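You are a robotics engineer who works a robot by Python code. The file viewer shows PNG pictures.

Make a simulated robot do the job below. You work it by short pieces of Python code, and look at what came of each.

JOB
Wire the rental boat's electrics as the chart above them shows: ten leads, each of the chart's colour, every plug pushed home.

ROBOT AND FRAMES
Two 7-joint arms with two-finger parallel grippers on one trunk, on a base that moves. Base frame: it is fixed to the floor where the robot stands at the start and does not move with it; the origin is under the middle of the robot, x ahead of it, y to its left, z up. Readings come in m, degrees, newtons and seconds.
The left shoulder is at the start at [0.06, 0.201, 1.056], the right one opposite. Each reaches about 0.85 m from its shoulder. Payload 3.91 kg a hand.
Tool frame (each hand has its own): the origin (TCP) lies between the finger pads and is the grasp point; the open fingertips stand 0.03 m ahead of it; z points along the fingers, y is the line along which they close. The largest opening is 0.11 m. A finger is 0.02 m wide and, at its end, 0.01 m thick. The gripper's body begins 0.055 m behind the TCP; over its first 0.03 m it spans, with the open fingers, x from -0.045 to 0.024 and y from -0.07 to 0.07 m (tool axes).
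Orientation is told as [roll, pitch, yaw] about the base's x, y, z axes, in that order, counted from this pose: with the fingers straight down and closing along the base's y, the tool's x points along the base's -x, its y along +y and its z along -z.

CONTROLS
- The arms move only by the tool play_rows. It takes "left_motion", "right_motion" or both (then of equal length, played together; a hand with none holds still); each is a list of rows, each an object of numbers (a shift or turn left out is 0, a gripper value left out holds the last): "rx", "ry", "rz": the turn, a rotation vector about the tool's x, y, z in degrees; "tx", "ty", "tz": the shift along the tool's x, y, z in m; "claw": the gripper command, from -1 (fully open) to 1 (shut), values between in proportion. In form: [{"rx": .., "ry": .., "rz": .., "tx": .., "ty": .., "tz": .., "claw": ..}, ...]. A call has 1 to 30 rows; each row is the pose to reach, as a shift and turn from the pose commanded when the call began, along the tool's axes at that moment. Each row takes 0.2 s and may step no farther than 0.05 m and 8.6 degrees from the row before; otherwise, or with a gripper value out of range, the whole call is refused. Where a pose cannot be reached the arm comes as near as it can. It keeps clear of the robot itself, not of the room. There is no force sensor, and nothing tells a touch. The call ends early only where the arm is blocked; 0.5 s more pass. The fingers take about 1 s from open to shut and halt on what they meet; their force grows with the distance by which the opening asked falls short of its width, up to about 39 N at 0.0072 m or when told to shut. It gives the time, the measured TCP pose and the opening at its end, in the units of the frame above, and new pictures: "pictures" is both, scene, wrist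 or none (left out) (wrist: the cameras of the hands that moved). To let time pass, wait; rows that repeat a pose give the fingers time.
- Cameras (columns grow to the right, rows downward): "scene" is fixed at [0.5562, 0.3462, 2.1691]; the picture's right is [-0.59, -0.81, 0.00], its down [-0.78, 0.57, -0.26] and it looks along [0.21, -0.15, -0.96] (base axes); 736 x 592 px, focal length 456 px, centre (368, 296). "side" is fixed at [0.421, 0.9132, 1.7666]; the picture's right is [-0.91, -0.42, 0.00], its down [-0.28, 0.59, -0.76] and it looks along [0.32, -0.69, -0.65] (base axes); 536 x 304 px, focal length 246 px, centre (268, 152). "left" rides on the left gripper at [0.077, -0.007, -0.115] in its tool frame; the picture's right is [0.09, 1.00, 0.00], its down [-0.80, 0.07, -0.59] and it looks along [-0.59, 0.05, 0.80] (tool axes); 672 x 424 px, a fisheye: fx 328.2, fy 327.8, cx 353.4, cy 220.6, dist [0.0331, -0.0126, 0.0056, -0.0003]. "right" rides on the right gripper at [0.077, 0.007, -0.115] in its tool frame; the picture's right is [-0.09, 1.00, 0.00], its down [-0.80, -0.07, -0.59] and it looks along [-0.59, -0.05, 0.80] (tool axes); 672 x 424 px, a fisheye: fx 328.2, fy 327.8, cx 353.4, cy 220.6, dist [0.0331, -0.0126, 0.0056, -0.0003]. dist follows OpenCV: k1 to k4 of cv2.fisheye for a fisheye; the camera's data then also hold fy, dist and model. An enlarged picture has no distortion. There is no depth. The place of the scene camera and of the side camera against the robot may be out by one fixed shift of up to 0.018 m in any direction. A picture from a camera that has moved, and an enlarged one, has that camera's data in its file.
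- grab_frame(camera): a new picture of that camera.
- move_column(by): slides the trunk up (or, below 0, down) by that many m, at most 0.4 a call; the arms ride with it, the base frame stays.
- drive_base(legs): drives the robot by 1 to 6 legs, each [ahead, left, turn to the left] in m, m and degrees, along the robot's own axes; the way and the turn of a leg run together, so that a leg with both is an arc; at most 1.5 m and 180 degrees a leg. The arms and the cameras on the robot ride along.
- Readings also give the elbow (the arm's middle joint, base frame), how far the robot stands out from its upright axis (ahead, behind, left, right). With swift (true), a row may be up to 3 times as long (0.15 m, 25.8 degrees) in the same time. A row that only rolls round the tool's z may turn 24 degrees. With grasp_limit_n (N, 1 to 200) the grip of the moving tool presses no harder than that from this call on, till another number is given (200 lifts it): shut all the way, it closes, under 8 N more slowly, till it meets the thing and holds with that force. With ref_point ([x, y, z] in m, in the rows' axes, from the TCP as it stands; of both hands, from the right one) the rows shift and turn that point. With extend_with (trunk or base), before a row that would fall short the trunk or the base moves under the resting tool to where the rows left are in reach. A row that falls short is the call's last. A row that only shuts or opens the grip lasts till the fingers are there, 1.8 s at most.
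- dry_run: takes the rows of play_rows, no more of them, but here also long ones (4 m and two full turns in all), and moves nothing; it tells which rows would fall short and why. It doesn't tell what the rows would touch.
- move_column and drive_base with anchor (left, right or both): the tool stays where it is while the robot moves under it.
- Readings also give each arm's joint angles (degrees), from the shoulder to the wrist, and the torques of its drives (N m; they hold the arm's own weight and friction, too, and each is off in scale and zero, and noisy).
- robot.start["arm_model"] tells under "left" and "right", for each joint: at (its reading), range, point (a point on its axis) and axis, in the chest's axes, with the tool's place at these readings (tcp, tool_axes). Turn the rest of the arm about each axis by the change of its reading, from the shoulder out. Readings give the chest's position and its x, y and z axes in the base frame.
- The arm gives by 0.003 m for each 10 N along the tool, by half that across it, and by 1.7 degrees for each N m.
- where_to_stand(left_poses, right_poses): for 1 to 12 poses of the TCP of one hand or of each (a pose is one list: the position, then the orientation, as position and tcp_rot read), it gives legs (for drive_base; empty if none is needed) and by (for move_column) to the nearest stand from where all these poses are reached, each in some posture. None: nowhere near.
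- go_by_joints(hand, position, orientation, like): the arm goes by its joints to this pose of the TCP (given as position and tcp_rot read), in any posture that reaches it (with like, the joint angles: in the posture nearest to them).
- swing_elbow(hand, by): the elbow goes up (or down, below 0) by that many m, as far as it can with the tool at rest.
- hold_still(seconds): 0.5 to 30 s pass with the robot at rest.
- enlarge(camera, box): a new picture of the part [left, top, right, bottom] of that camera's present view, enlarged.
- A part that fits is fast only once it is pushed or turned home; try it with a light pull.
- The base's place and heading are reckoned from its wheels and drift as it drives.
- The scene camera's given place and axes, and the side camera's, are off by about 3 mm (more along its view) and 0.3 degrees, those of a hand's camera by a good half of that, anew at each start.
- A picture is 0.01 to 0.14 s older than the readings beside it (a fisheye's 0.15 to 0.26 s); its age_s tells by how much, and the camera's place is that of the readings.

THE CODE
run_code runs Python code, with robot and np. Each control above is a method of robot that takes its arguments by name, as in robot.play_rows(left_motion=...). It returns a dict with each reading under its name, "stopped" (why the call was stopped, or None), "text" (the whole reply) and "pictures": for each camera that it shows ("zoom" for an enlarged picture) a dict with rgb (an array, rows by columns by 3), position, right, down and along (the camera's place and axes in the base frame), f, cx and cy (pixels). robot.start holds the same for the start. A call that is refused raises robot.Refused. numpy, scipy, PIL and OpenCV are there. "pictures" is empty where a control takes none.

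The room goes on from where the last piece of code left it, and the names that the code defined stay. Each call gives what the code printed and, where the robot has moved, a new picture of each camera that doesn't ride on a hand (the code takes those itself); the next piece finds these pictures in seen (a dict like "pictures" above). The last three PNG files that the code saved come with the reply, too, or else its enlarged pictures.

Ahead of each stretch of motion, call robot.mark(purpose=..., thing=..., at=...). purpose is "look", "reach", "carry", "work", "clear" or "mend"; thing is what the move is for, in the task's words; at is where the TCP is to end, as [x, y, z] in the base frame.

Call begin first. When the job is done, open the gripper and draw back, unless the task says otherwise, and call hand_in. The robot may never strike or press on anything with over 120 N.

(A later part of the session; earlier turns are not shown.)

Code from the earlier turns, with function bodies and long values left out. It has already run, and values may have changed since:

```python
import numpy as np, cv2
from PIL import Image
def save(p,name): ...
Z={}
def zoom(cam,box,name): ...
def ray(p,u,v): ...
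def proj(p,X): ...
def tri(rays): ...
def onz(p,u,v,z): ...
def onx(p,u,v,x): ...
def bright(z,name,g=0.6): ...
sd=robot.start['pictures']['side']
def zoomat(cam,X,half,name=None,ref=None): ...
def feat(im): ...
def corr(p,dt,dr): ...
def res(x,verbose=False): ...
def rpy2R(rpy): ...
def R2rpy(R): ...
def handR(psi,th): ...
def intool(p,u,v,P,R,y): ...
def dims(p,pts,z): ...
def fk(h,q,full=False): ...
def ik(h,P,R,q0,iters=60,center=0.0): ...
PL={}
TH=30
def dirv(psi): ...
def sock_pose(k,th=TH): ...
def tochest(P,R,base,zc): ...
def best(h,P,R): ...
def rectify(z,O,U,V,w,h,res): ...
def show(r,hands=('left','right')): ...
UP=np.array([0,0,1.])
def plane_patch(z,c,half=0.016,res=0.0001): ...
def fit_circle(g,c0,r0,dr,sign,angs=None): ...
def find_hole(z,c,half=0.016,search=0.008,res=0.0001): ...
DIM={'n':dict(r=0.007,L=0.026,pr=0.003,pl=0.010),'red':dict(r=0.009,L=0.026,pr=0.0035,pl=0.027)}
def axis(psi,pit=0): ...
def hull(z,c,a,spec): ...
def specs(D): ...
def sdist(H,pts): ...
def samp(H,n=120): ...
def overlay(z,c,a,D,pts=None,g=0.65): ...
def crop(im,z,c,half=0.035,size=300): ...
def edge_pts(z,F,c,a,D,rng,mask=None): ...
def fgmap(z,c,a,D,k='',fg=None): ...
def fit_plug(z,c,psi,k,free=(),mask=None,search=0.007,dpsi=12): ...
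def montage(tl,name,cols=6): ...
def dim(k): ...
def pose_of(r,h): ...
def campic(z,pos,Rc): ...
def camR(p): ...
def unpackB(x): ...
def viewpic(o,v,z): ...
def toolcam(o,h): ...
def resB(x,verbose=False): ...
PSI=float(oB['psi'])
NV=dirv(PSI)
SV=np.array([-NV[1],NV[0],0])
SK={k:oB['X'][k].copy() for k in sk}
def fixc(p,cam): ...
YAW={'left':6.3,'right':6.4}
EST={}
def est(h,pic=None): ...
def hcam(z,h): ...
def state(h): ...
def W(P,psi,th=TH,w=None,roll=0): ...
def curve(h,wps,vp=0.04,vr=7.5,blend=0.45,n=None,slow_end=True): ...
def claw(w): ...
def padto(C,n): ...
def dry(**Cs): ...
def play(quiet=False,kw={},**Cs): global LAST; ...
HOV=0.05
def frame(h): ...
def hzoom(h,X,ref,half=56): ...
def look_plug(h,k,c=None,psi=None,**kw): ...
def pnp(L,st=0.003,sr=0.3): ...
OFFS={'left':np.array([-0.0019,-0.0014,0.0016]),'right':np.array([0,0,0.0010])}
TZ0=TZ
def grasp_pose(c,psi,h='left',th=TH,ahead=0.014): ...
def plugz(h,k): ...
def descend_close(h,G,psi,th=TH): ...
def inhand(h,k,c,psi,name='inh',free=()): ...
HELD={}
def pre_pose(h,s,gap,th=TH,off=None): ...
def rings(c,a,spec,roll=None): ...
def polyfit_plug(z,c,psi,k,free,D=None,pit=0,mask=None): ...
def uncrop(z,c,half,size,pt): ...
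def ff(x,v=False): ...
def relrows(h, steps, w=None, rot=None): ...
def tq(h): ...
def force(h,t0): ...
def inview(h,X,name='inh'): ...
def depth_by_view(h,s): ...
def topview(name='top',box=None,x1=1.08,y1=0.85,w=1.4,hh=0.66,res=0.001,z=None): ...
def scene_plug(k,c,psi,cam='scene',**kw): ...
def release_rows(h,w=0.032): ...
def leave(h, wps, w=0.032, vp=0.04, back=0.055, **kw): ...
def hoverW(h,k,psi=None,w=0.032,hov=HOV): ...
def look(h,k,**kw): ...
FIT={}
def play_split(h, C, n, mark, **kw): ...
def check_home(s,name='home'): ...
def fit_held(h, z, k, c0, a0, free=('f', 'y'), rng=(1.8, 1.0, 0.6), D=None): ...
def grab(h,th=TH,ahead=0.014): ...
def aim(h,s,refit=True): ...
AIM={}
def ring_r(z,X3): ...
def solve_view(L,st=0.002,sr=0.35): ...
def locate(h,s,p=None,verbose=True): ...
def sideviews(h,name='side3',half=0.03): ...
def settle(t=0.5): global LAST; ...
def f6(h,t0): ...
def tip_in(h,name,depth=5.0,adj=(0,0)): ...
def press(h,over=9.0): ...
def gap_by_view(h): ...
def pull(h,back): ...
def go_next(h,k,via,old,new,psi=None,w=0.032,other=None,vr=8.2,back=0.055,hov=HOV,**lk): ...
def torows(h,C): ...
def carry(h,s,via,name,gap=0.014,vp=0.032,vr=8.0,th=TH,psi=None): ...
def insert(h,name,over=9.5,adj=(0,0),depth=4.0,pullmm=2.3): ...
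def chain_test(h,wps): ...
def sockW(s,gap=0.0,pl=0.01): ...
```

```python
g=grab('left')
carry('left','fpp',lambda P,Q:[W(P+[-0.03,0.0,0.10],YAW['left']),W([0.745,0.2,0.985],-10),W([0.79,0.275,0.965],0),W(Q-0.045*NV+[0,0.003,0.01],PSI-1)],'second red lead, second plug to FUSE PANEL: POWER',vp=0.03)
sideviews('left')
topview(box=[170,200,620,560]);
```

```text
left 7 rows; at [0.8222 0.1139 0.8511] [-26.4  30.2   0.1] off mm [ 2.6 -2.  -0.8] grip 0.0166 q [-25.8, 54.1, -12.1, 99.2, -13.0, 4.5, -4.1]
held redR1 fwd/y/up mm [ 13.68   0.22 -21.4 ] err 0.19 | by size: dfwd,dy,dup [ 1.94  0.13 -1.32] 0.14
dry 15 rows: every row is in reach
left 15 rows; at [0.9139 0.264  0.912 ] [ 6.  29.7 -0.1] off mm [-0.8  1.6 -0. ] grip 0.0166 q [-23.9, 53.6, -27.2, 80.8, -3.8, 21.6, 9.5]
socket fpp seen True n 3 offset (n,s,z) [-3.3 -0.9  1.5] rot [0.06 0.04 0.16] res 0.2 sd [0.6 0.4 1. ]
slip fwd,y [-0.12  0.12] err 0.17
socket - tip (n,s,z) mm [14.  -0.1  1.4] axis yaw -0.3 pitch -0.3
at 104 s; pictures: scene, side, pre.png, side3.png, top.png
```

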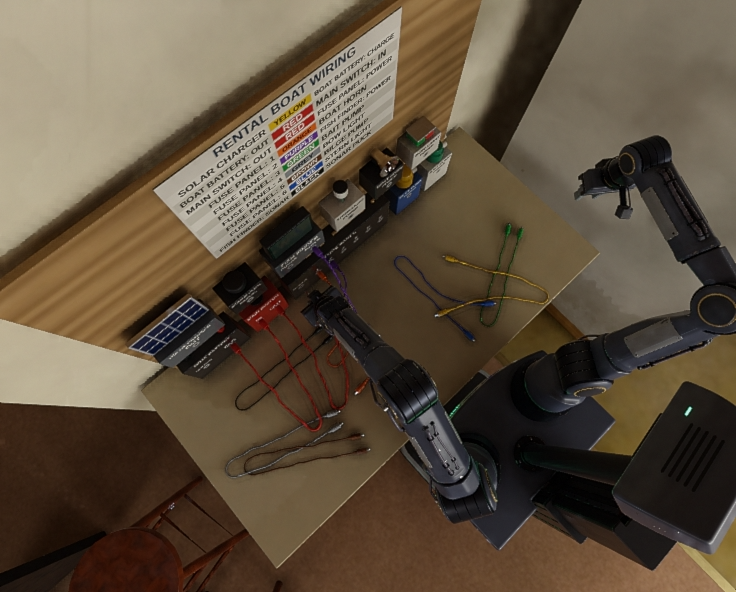

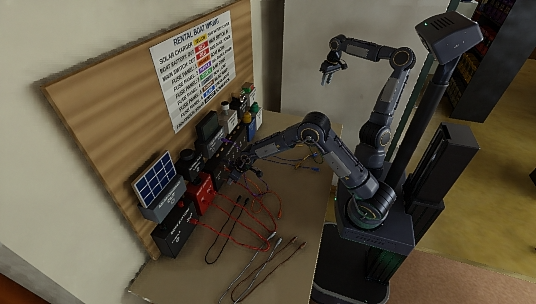

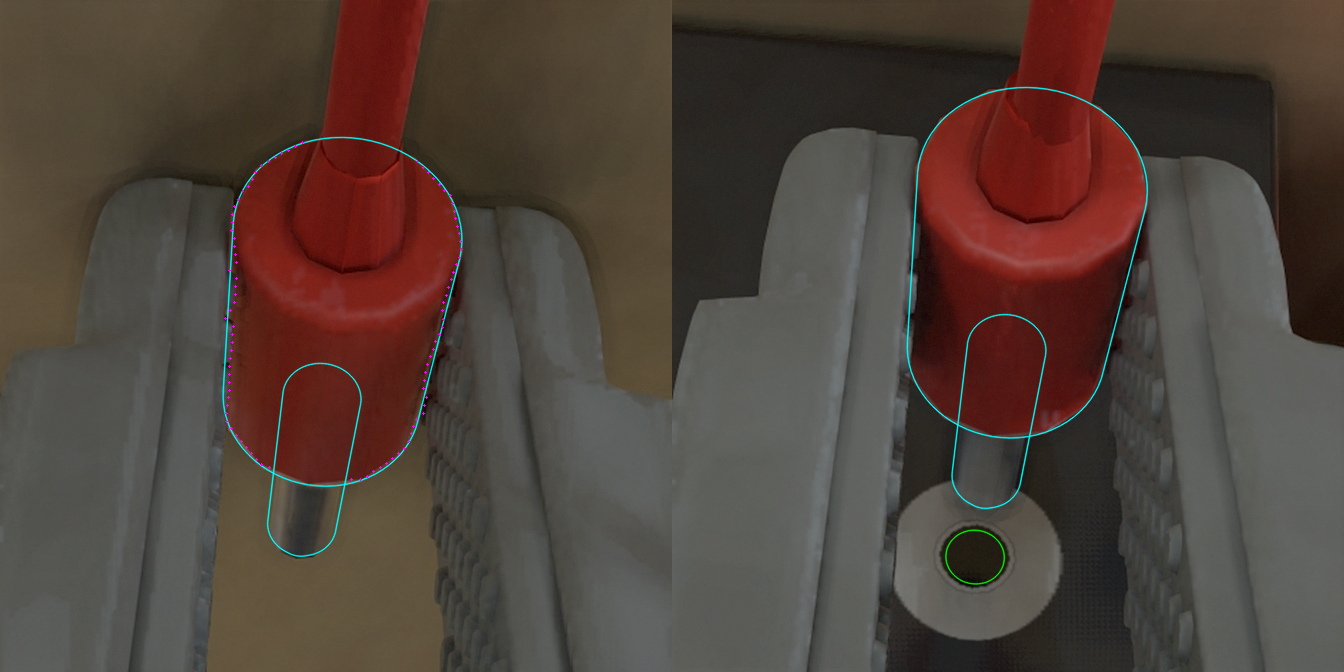

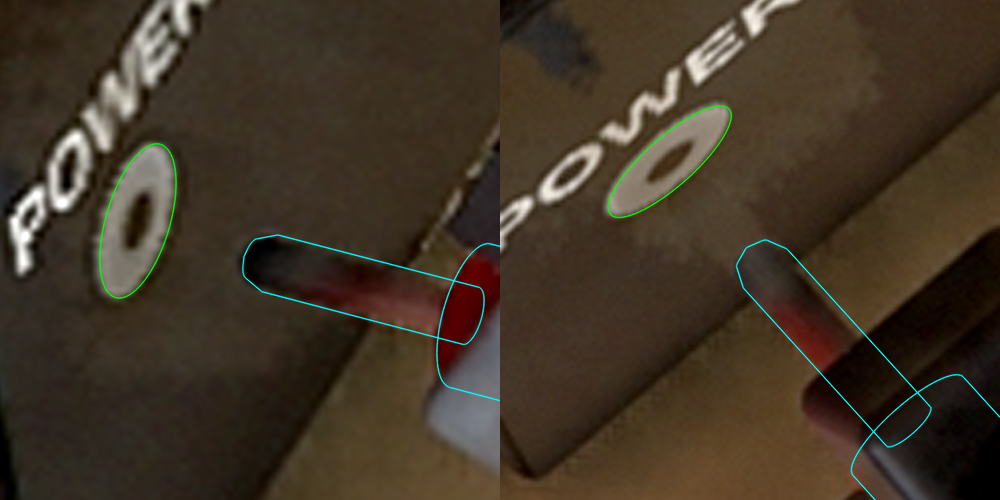

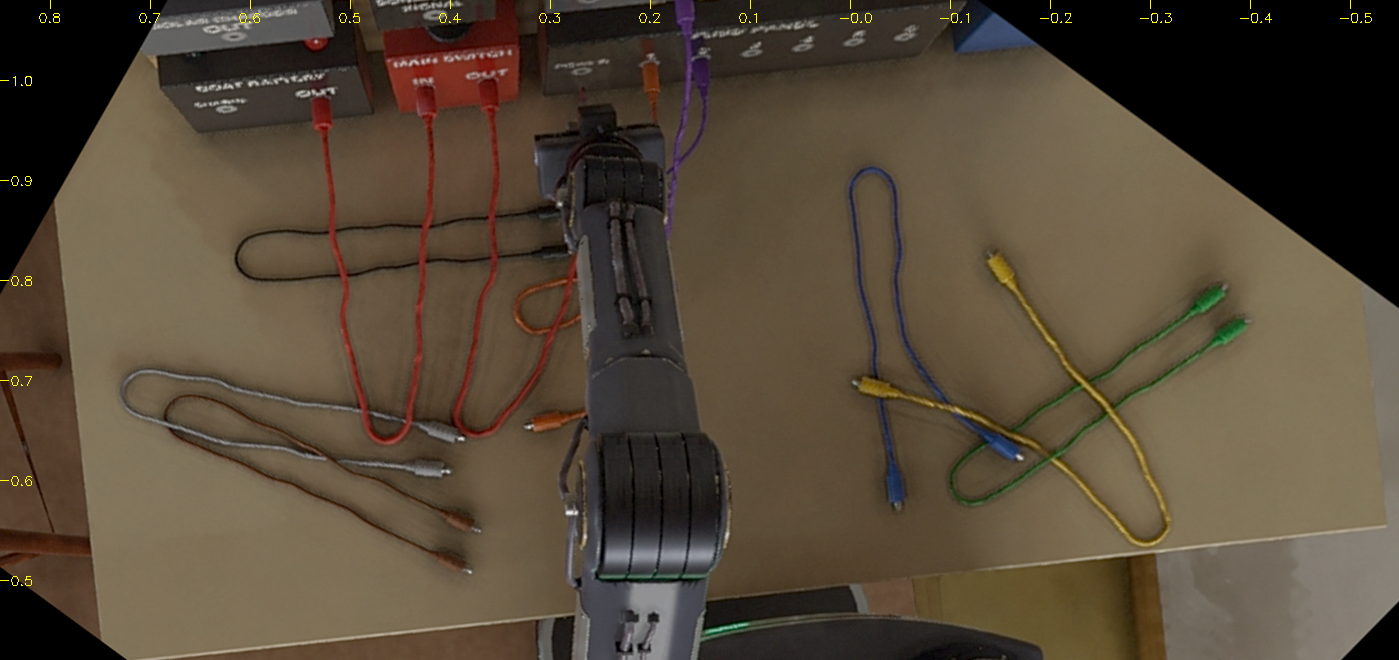

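```python
insert('left','second red lead, second plug into FUSE PANEL: POWER',pullmm=2.6,depth=5)
topview(box=[170,200,620,560]);
z=zoom('scene',[270,290,393,389],'x3'); bright(z,'x3')
```

```text
tip in: moved [20.2 -0.9  1.8] of 19.0 force [-0.9  3.1  5.7] dtau [ 0.68 -3.55 -1.5  -1.47 -0.08 -0.5   0.15]
press: force [15.5  3.6  3.9] dtau [ 1.4  -5.28 -2.34 -6.19 -0.46 -3.59  0.14] tilt 28.8
pull: force [-13.6   3.9  10.3] dtau [ 0.42 -4.75 -1.04  1.16 -0.11  1.31  0.09] tilt 30.0
socket fpp seen False n 2 offset (n,s,z) [-2.9 -1.1  0.8] rot [ 0.06 -0.01  0.09] res 0.2 sd [1.5 0.6 1.2]
face - socket (n,s,z) mm [ 0.6 -0.1 -0.1] slip [-0.2  0.1]
at 109 s; pictures: scene, side, seat.png, top.png, x3.png
```

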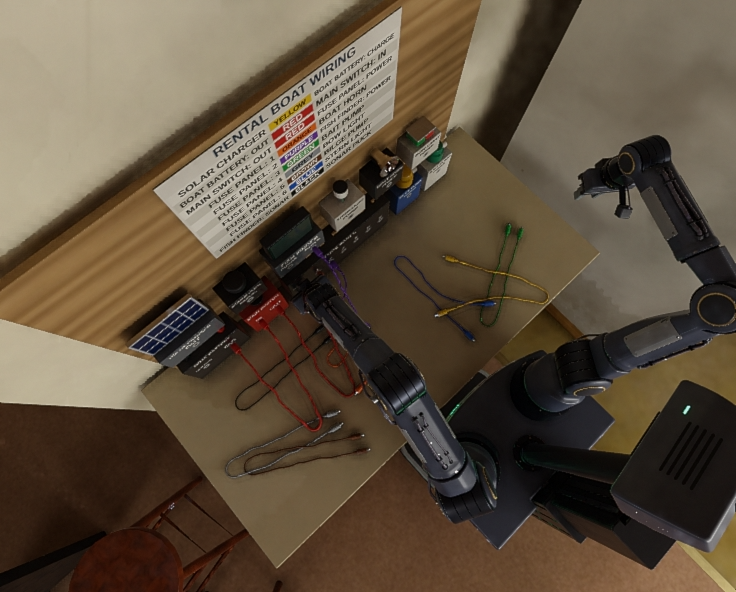

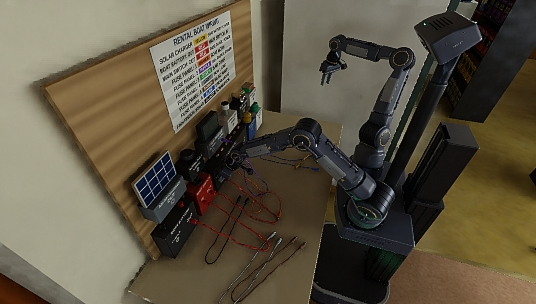

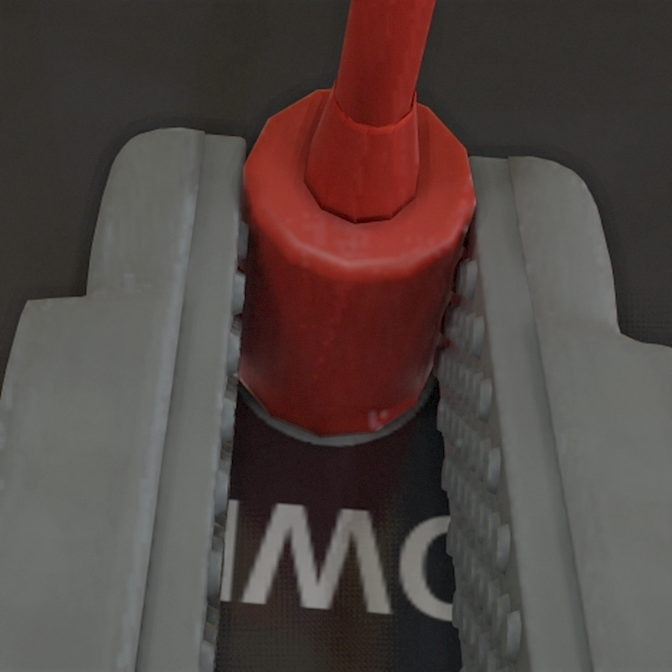

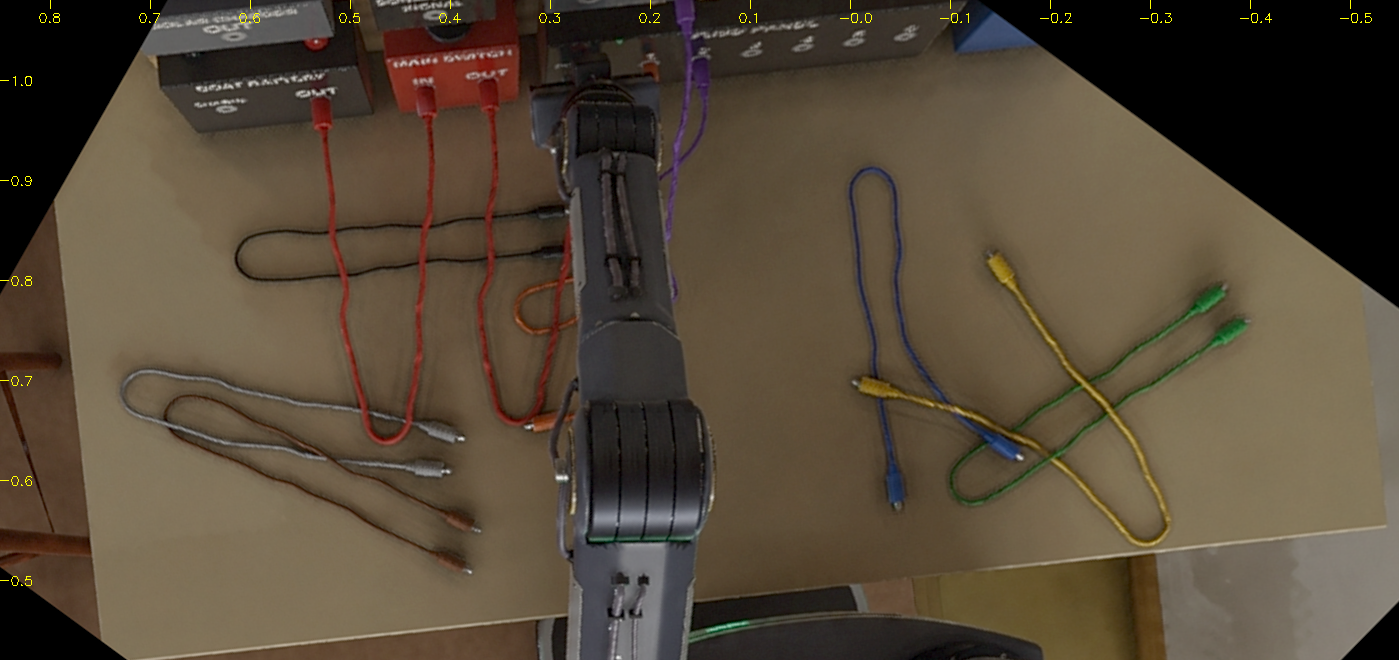

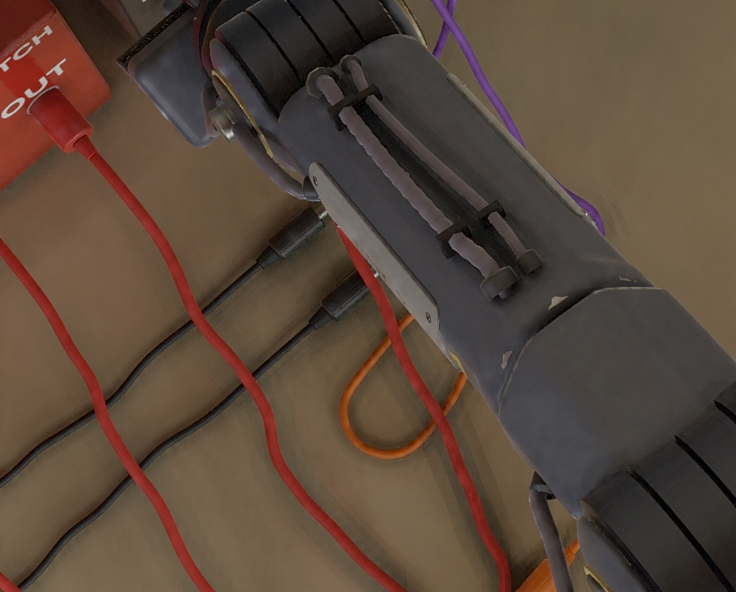

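```python
PL['black1']=(np.array([0.8667,0.2995,TZ0+0.0065]),-83.5); PL['black2']=(np.array([0.827,0.296,TZ0+0.0065]),-85.0)
k='black1'; Hw=hoverW('left',k); P,R=EST['left']
r=chain_test('left',[W(P-R[:,2]*0.055,PSI),W([0.85,0.31,1.0],-50),Hw,W(Hw[:3]-[0,0,HOV],Hw[3]),W(Hw[:3]+[-0.02,0.0,0.09],Hw[3]),sockW('ffsonar',0.05),sockW('ffsonar')])
if 'every row' in r['text']:
    f=go_next('left',k,lambda Hw:[W([0.86,0.305,1.0],-45),W(Hw[:3]+[-0.005,0,0.05],Hw[3]+4)],'second red lead, second plug','black lead, first plug',free=('r','L'))
    check_home('fpp')
```

```text
segment ends [ 2  8 12 13 16 25 27]
dry 27 rows: every row is in reach
dry 14 rows: every row is in reach
left 14 rows; at [0.8634 0.3092 0.9029] [-83.3  30.1   0.1] off mm [ 0.5 -2.2  1. ] grip 0.0322 q [18.1, 56.2, 19.1, 62.4, -6.4, 64.2, -94.1]
black1 at [0.8646 0.2961 0.8274] psi -84.4 moved mm [ 0.1 -1.4  0. ] err 0.12 94 pit 0.0 {'r': np.float64(5.92), 'L': np.float64(27.32), 'pr': 3.0, 'pl': 10.0}
at 115 s; pictures: scene, side, look.png, home.png
```

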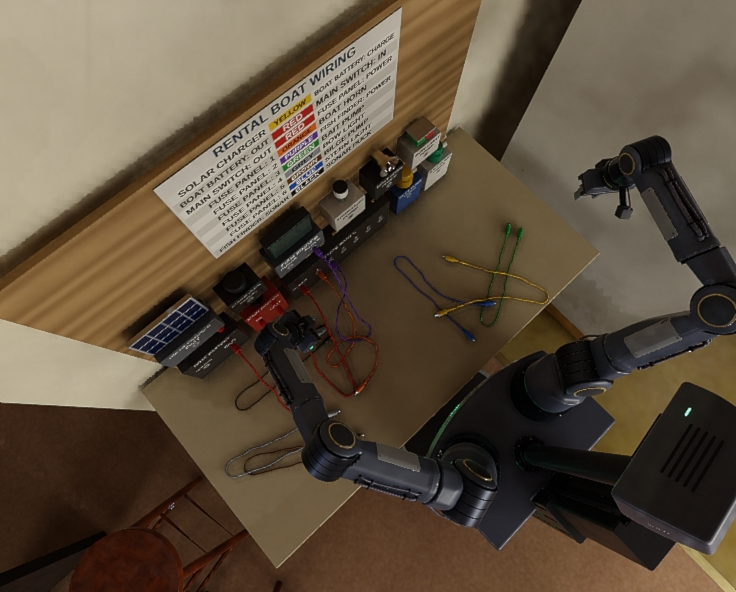

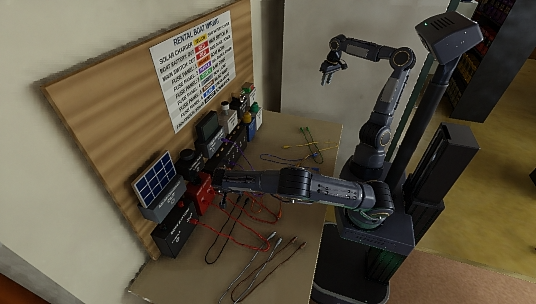

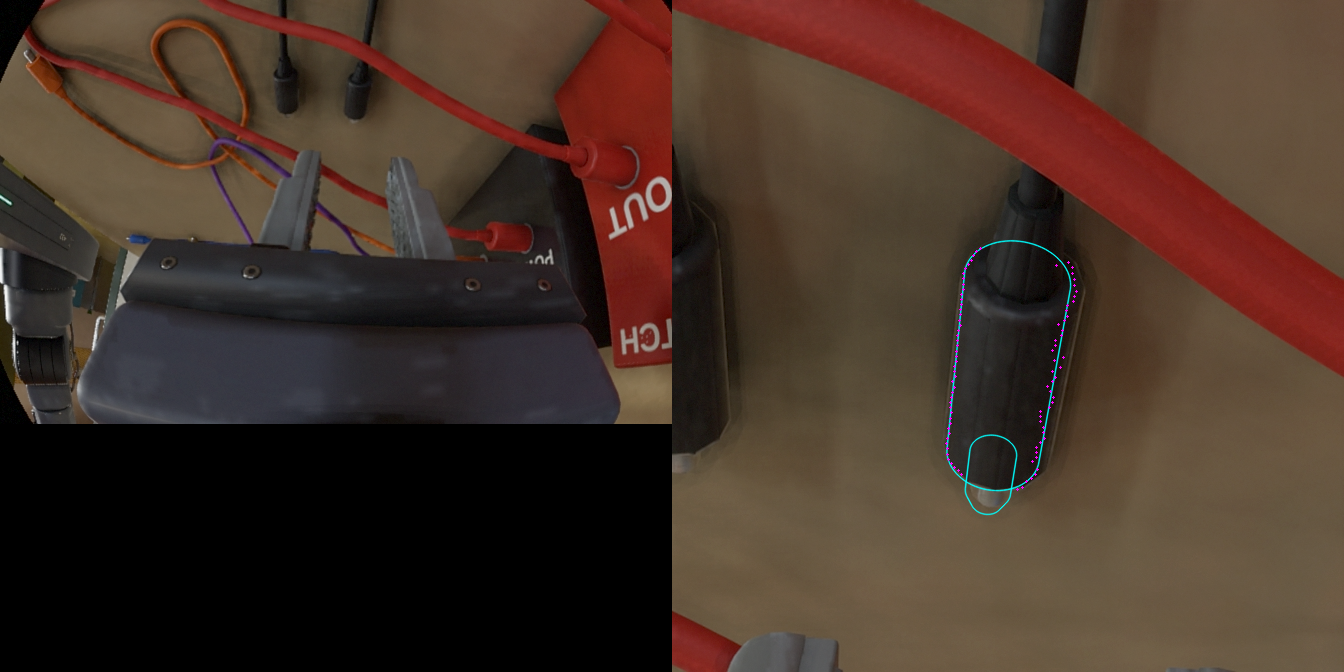

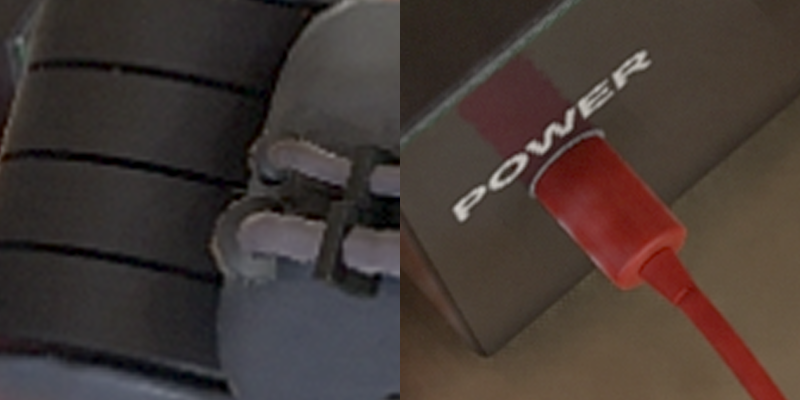

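```python
DIM['black']['r']=0.0069
p=frame('left'); f=FIT['left']; z=f['z']; zc=plugz('left','black1')
a_=onz(z,1023-672,300,zc); b_=onz(z,1001-672,452,zc); mid=onz(z,1013-672,366,zc); print(mid,np.degrees(np.arctan2(*(b_-a_)[[1,0]])))
f['c']=mid; f['psi']=-84.0; Image.fromarray(overlay(z,mid,axis(-84),DIM['black'])).save('chk.png')
G=grasp_pose(mid,-84.0); Rg=handR(-84,30)
def ons(p,u,v,s_):
    o,d=ray(p,u,v); return o+d*(s_-o@SV)/(d@SV)
for s_,pts in[(SK['swout']@SV-0.002,[(572,155),(520,140),(470,118),(420,85),(370,52),(300,30)]),(SK['fpp']@SV+0.003,[(480,235),(385,200),(330,175),(290,153)])]:
    for uv in pts:
        X=ons(p,*uv,s_); print(uv,'d',round((X-SK['f3'])@NV,3),'h',round(X[2]-TZ0,3),'tool',Rg.T@(X-G))
```

```text
[0.8653 0.298  0.828 ] -84.31469985114133
(572, 155) d -0.034 h 0.07 tool [ 0.0116  0.0838 -0.0507]
(520, 140) d -0.06 h 0.067 tool [ 0.0126  0.0584 -0.0488]
(470, 118) d -0.08 h 0.061 tool [ 0.0159  0.0383 -0.0431]
(420, 85) d -0.098 h 0.047 tool [ 0.0227  0.02   -0.0313]
(370, 52) d -0.118 h 0.03 tool [ 0.0311  0.0005 -0.0167]
(300, 30) d -0.148 h 0.018 tool [ 0.0372 -0.0299 -0.006 ]
(480, 235) d -0.039 h 0.072 tool [-0.063   0.0798 -0.0102]
(385, 200) d -0.097 h 0.054 tool [-0.0541  0.021   0.0053]
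(330, 175) d -0.131 h 0.04 tool [-0.0472 -0.0123  0.0174]
(290, 153) d -0.157 h 0.026 tool [-0.0403 -0.0385  0.0295]
at 115 s; pictures: chk.png
```

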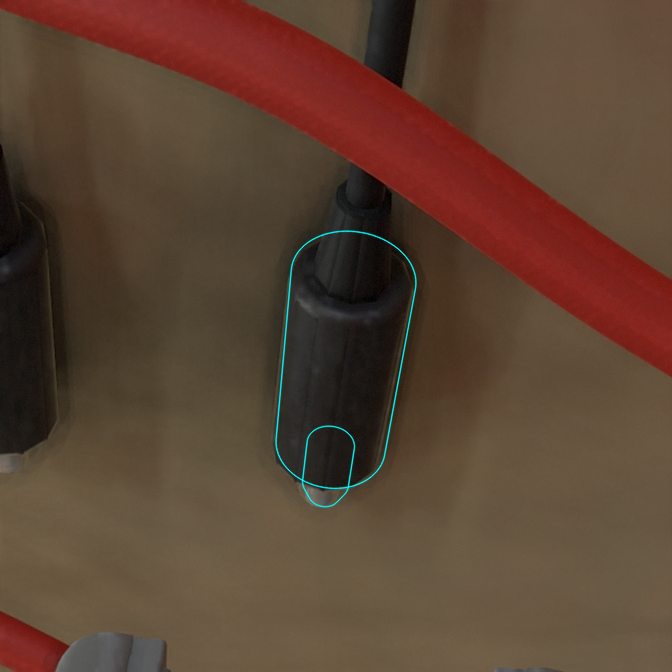

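```python
FIT['left']['c']=mid+0.0004*dirv(-84)
g=grab('left')
```

```text
left 6 rows; at [0.8652 0.3109 0.8529] [-83.9  30.1  -0.1] off mm [ 1.3 -0.6  1. ] grip 0.012 q [19.6, 61.3, 18.6, 61.4, -7.2, 60.8, -96.7]
held black1 fwd/y/up mm [  8.64   0.58 -23.98] err 0.47 | by size: dfwd,dy,dup [10.92  0.62 -6.25] 0.28
at 117 s; pictures: scene, side, held.png
```

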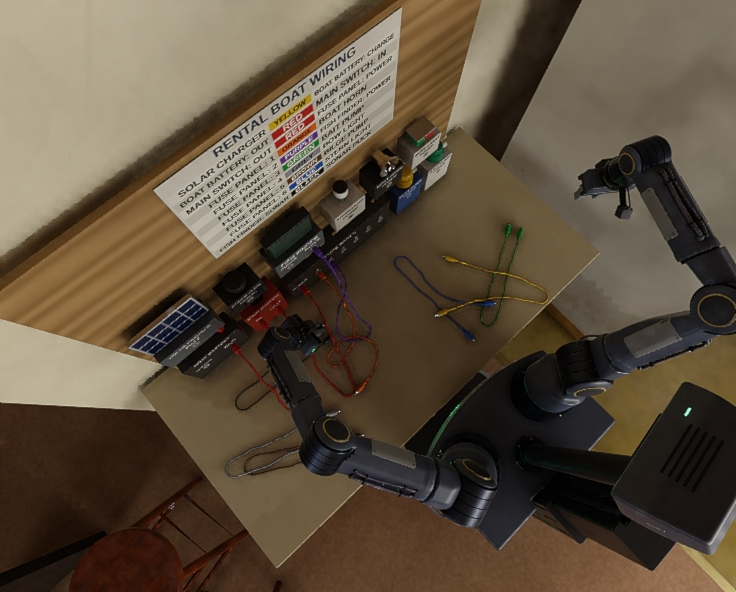

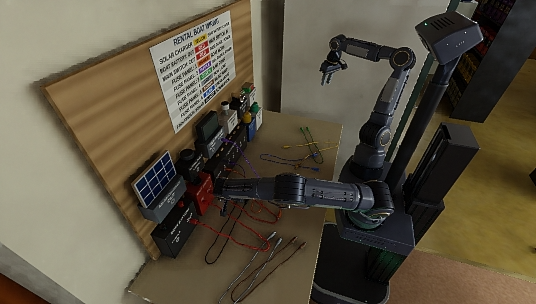

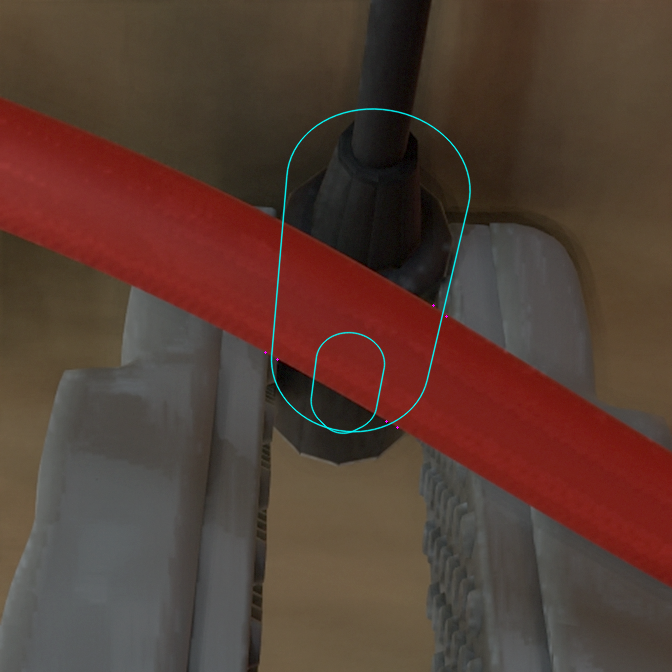

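```python
from scipy.optimize import brentq
def set_held_by_rim(h,z,vrim,y=None):
    H=HELD[h]; P,R=EST[h]; D=dim(H['k']); c=H['c'].copy(); c[1]=(0.00015 if h=='left' else YR) if y is None else y
    x=brentq(lambda x:hull(z,P+R@(c+x*H['a']),R@H['a'],specs(D)[0])[:,1].max()-vrim,-0.02,0.02); H['c']=c+x*H['a']
    print('fwd',round(H['c']@H['a']*1000,2)); H['im']=overlay(z,P+R@H['c'],R@H['a'],D)
YR=0.0
set_held_by_rim('left',HELD['left']['z'],464)
def aim(h,s,refit=True):
    p=frame(h); Xs,t=locate(h,s,p,verbose=False); P,R=EST[h]; H=HELD[h]; D=dim(H['k'])
    z=hzoom(h,P+R@(H['c']+0.012*H['a']),p,56); Z['pre']=z
    try: g=fit_held(h,z,H['k'],H['c'],H['a'],rng=(1.0,0.6)); print('slip fwd,y',g['x'].round(2),'err',round(g['err'],2))
    except Exception as e: print('no refit')
    tip=P+R@(H['c']+H['a']*(D['L']/2+D['pl'])); d=np.array([NV,SV,UP])@(Xs-tip)*1000; aw=R@H['a']
    print('socket - tip (n,s,z) mm',d.round(1),'axis yaw',round(np.degrees(np.arctan2(aw[1],aw[0]))-PSI,1),'pitch',round(np.degrees(np.arcsin(aw[2])),1))
    im=overlay(z,P+R@H['c'],R@H['a'],D,g=0.55); cv2.polylines(im,[np.round(proj(z,rings(Xs,NV,[(0,0.0032)]))*16).astype(np.int32)],True,(0,255,0),1,cv2.LINE_AA,4)
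    Image.fromarray(np.hstack([H['im'],im])).save('pre.png'); AIM[h]=dict(d=d,Xs=Xs,s=s,t0=tq(h)); return d
carry('left','ffsonar',lambda P,Q:[W(P+[-0.005,-0.01,0.10],YAW['left']+3),W([0.845,0.275,1.06],-35),W(Q-0.045*NV+[0,0.0,0.0],PSI-4)],'black lead, first plug to FISH FINDER: SONAR',vp=0.028)
sideviews('left')
topview(box=[170,200,620,560]);
```

```text
fwd 14.78
dry 17 rows: every row is in reach
left 17 rows; at [0.9314 0.2661 1.0951] [ 5.8 29.8  0.1] off mm [-1.8 -1.2  0.6] grip 0.012 q [-21.4, 41.4, -14.4, 63.0, -17.9, 51.2, 14.9]
socket ffsonar seen True n 7 offset (n,s,z) [-3.2 -2.1  1.2] rot [0.16 0.04 0.15] res 0.5 sd [0.2 0.2 0.2]
slip fwd,y [-0.17  0.11] err 0.29
socket - tip (n,s,z) mm [15.8  1.1  0.1] axis yaw -0.3 pitch -0.2
at 121 s; pictures: scene, side, pre.png, side3.png, top.png
```

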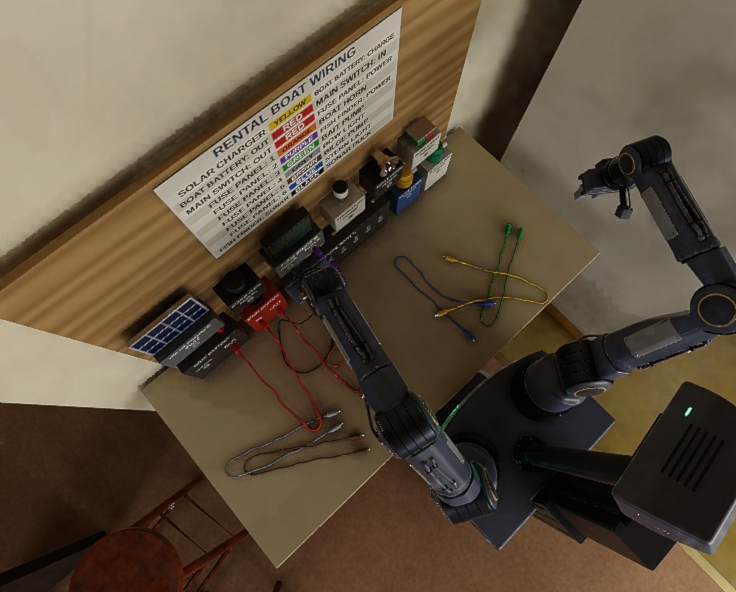

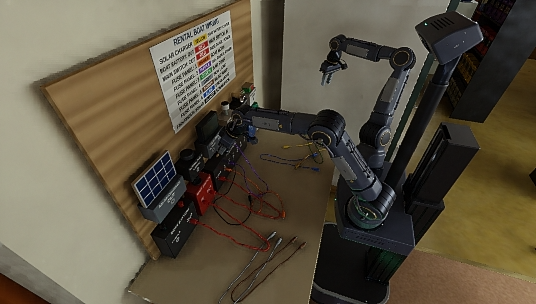

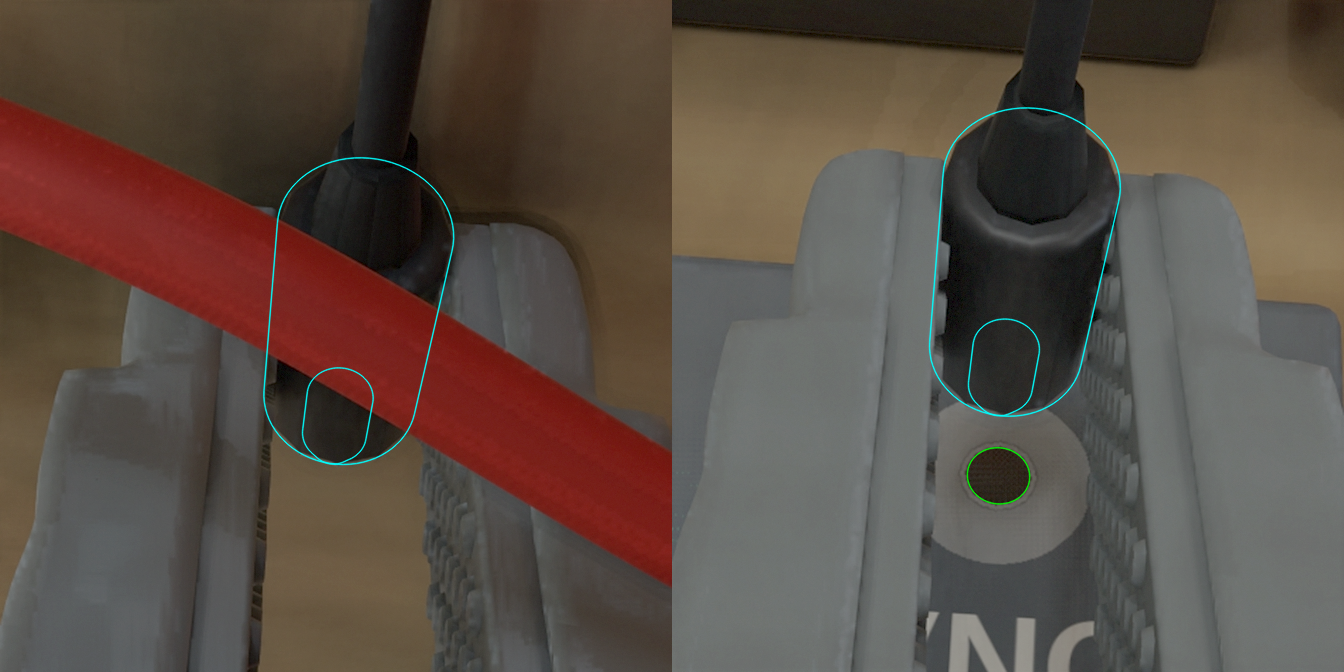

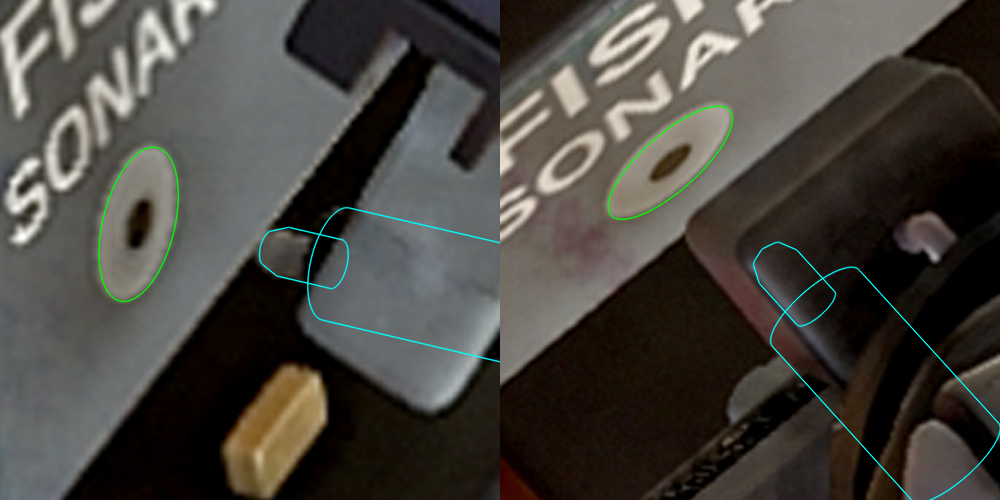

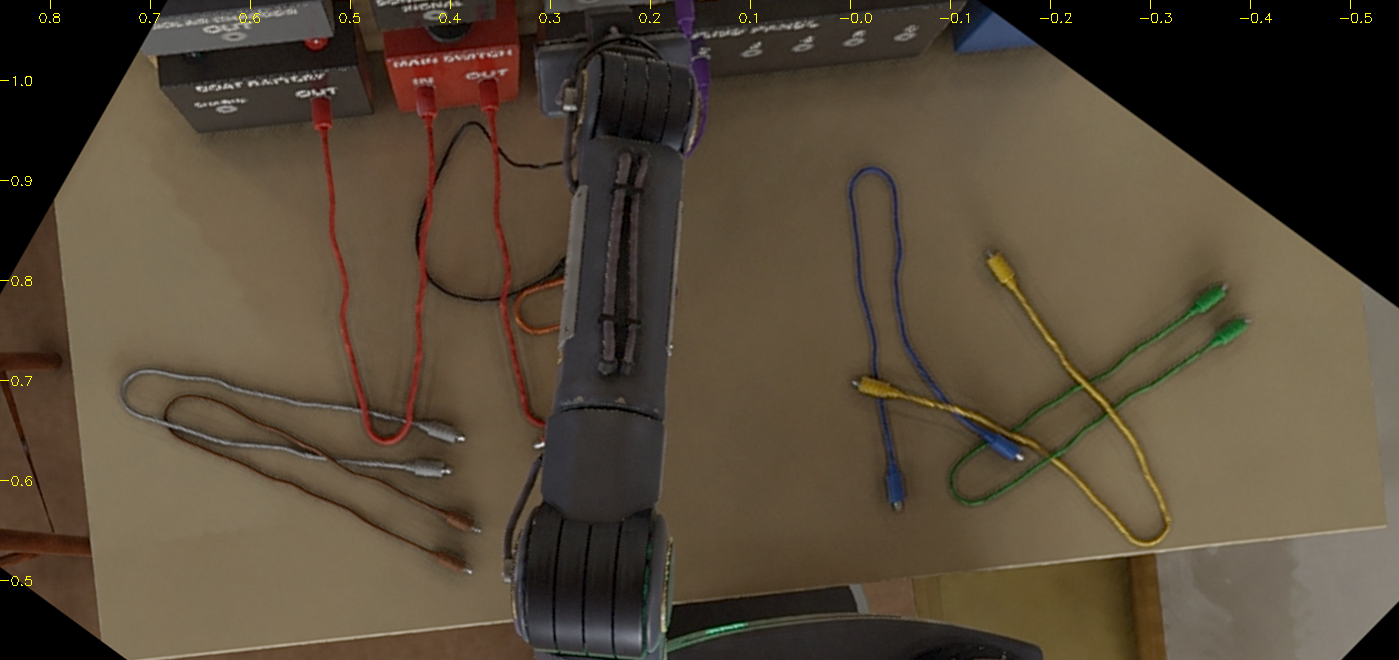

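```python
OFFS['left']=np.array([-0.0025,-0.002,0.0009])
insert('left','black lead, first plug into FISH FINDER: SONAR',pullmm=2.6)
z=fixc(zoomat('side',np.array([0.82,0.29,0.85]),44,None,fixc(sd,'side')),'side'); Z['sb']=z
Image.fromarray(cv2.resize(((z['rgb']/255.)**0.55*255).astype(np.uint8),None,fx=2,fy=2,interpolation=cv2.INTER_CUBIC)).save('sb.png')
p=frame('left'); Z['lf']=p; Image.fromarray(cv2.resize(((p['rgb']/255.)**0.6*255).astype(np.uint8),None,fx=1.5,fy=1.5,interpolation=cv2.INTER_CUBIC)).save('full.png')
```

```text
tip in: moved [21.   2.  -0.1] of 19.8 force [ 5.7 -0.6 -0.3] dtau [ 0.07  0.44 -0.02 -1.17 -0.01 -0.89 -0.07]
press: force [25.3 -2.5  6. ] dtau [-1.43 -2.76  0.08 -7.1  -0.48 -5.73  0.  ] tilt 28.2
pull: force [-5.7  0.1  2.7] dtau [-1.29 -1.71 -0.37  0.46  0.06  0.3   0.  ] tilt 30.1
socket ffsonar seen False n 5 offset (n,s,z) [-2.5 -2.   0.7] rot [0.15 0.25 0.24] res 0.7 sd [0.2 0.3 0.2]
face - socket (n,s,z) mm [-0.4 -0.1  0.3] slip [-0.1  0.2]
at 125 s; pictures: scene, side, seat.png, sb.png, full.png
```

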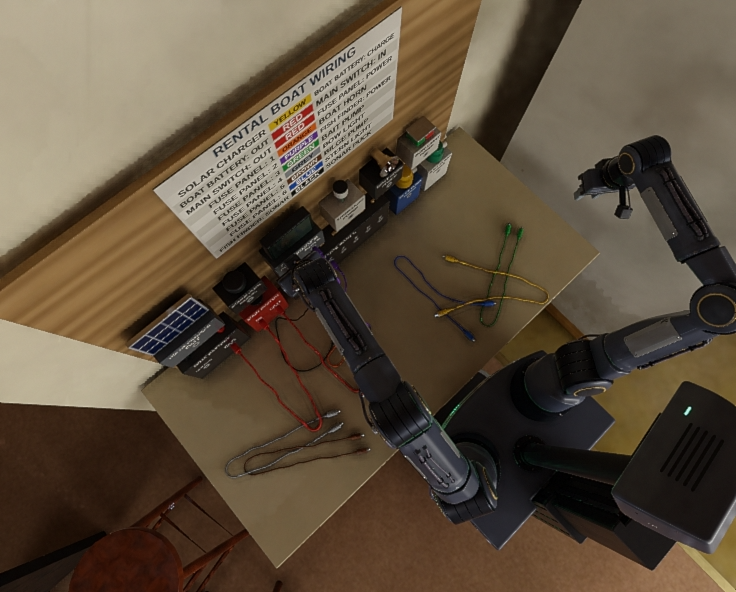

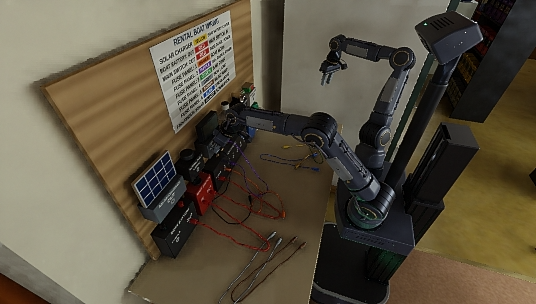

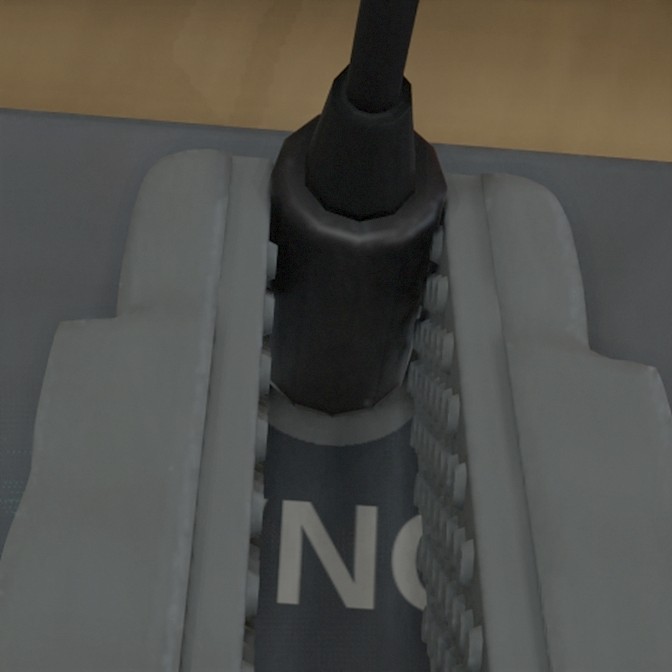

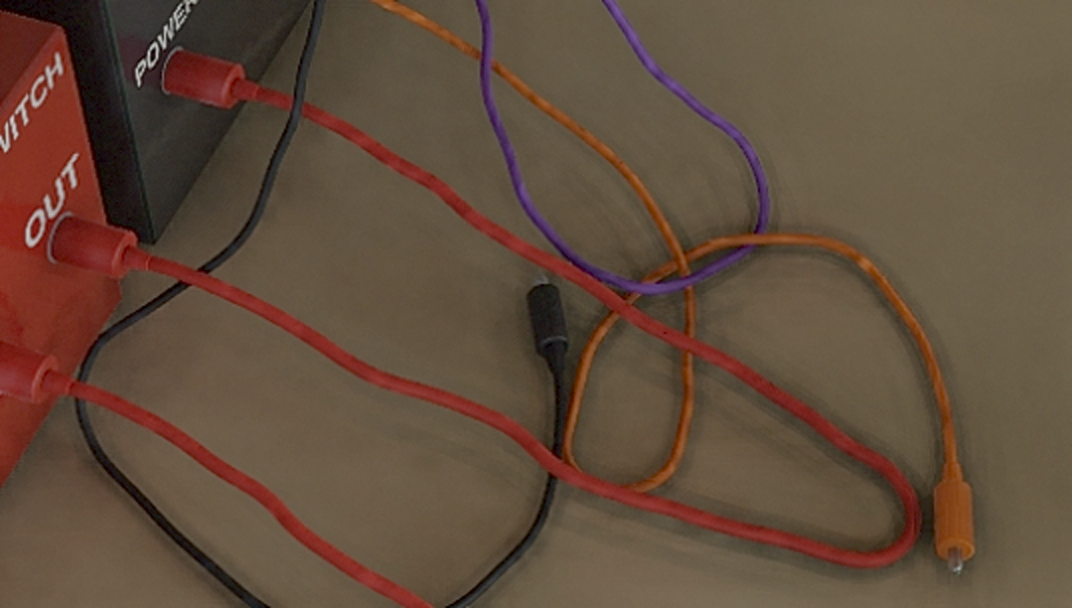

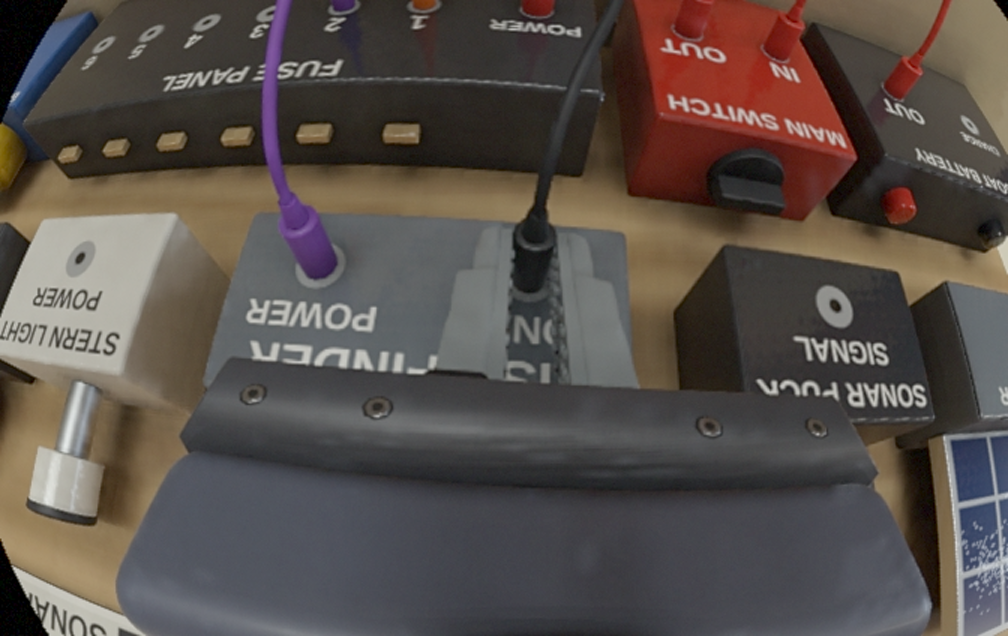

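```python
z=Z['sb']; zc=TZ0+0.007
c=onz(z,547.5/2,316/2,zc); t_=onz(z,541/2,278/2,zc); b_=onz(z,553/2,348/2,zc); psi=np.degrees(np.arctan2(*(t_-b_)[[1,0]])); print(c,psi)
PL['black2']=(c,float(psi))
d_=dirv(psi); l_=np.array([-d_[1],d_[0],0])
print('orange (fwd,left) rel. plug centre')
for uv in [(640,285),(610,320),(590,350),(578,390),(570,440)]:
    X=onz(z,uv[0]/2,uv[1]/2,TZ0+0.004); print(round((X-c)@d_,3),round((X-c)@l_,3))
print('red fpp')
for uv in [(430,180),(490,228),(540,255),(590,285),(640,320)]:
    X=ons(z,uv[0]/2,uv[1]/2,SK['fpp']@SV+0.003); print(round((X-c)@d_,3),round((X-c)@l_,3),'h',round(X[2]-TZ0,3))
print('red swout')
for uv in [(300,328),(380,378),(450,400),(510,428),(560,468)]:
    X=ons(z,uv[0]/2,uv[1]/2,SK['swout']@SV-0.002); print(round((X-c)@d_,3),round((X-c)@l_,3),'h',round(X[2]-TZ0,3))
```

```text
[0.8217 0.2751 0.8274] -54.216652478547445
orange (fwd,left) rel. plug centre
0.011 -0.038
-0.004 -0.024
-0.017 -0.014
-0.035 -0.007
-0.057 -0.001
red fpp
0.042 0.038 h 0.048
0.03 0.018 h 0.028
0.02 -0.0 h 0.02
0.01 -0.018 h 0.01
-0.0 -0.036 h -0.003
red swout
-0.024 0.093 h 0.052
-0.04 0.067 h 0.035
-0.053 0.042 h 0.034
-0.065 0.022 h 0.027
-0.075 0.005 h 0.011
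at 125 s; pictures: none, as the robot has not moved
```

```python
def go_next(h,k,via,old,new,psi=None,w=0.032,other=None,vr=8.2,back=0.055,hov=HOV,wrel=0.032,**lk):
    Hw=hoverW(h,k,psi=psi,w=w,hov=hov); P,R=EST[h]; C=leave(h,list(via(Hw))+[Hw],w=wrel,vr=vr,back=back)
    Cs={h:C[1:]}
    if other: Cs.update(other)
    if len(C)>31 or 'every row' not in dry(**Cs)['text']: print('NOT MOVED',len(C)); return None
    robot.mark(purpose='clear',thing=old,at=[float(v) for v in P-R[:,2]*back]); play(quiet=True,**{h:C[:1]})
    robot.mark(purpose='reach',thing=new,at=[float(v) for v in Hw[:3]-[0,0,hov]])
    r=play(**Cs); settle()
    return look(h,k,**lk)
def footprint(h,w,ahead=0.014,dz=0.0,th=TH,name='foot',c=None,psi=None):
    f=FIT[h]; c=f['c'] if c is None else c; psi=f['psi'] if psi is None else psi; G=grasp_pose(c,psi,h,th,ahead)+[0,0,dz]; Rg=handR(psi,th)
    p=frame(h); z=hzoom(h,c,p,85); im=overlay(z,c,axis(psi),dim(f['k']),g=0.55)
    for sg in(-1,1):
        pts=np.array([[0.01,sg*w/2,0.028],[0.01,sg*(w/2+0.01),0.028],[-0.01,sg*(w/2+0.01),0.028],[-0.01,sg*w/2,0.028]])@Rg.T+G; pts[:,2]=TZ0+OFFS[h][2]+0.003
        cv2.polylines(im,[np.round(proj(z,pts)*16).astype(np.int32)],True,(255,255,0),1,cv2.LINE_AA,4)
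    Image.fromarray(im).save(name+'.png'); Z[name]=z; return z
f=go_next('left','black2',lambda Hw:[W([0.83,0.28,1.12],-15),W(Hw[:3]+[-0.01,0,0.08],Hw[3]+3)],'black lead, first plug','black lead, second plug',w=0.022)
check_home('ffsonar'); footprint('left',0.022);
```

```text
dry 12 rows: every row is in reach
left 12 rows; at [0.812  0.284  0.9024] [-53.6  30.1  -0.4] off mm [ 1.  -0.5  0.3] grip 0.0222 q [14.3, 41.1, 10.6, 92.9, 2.2, 33.2, -71.5]
black2 at [0.8193 0.2751 0.8282] psi -53.2 moved mm [0.1 2.  0. ] err 0.2 93 pit 0.0 {'r': 6.9, 'L': 26.0, 'pr': 3.0, 'pl': 10.0}
at 130 s; pictures: scene, side, look.png, home.png, foot.png
```

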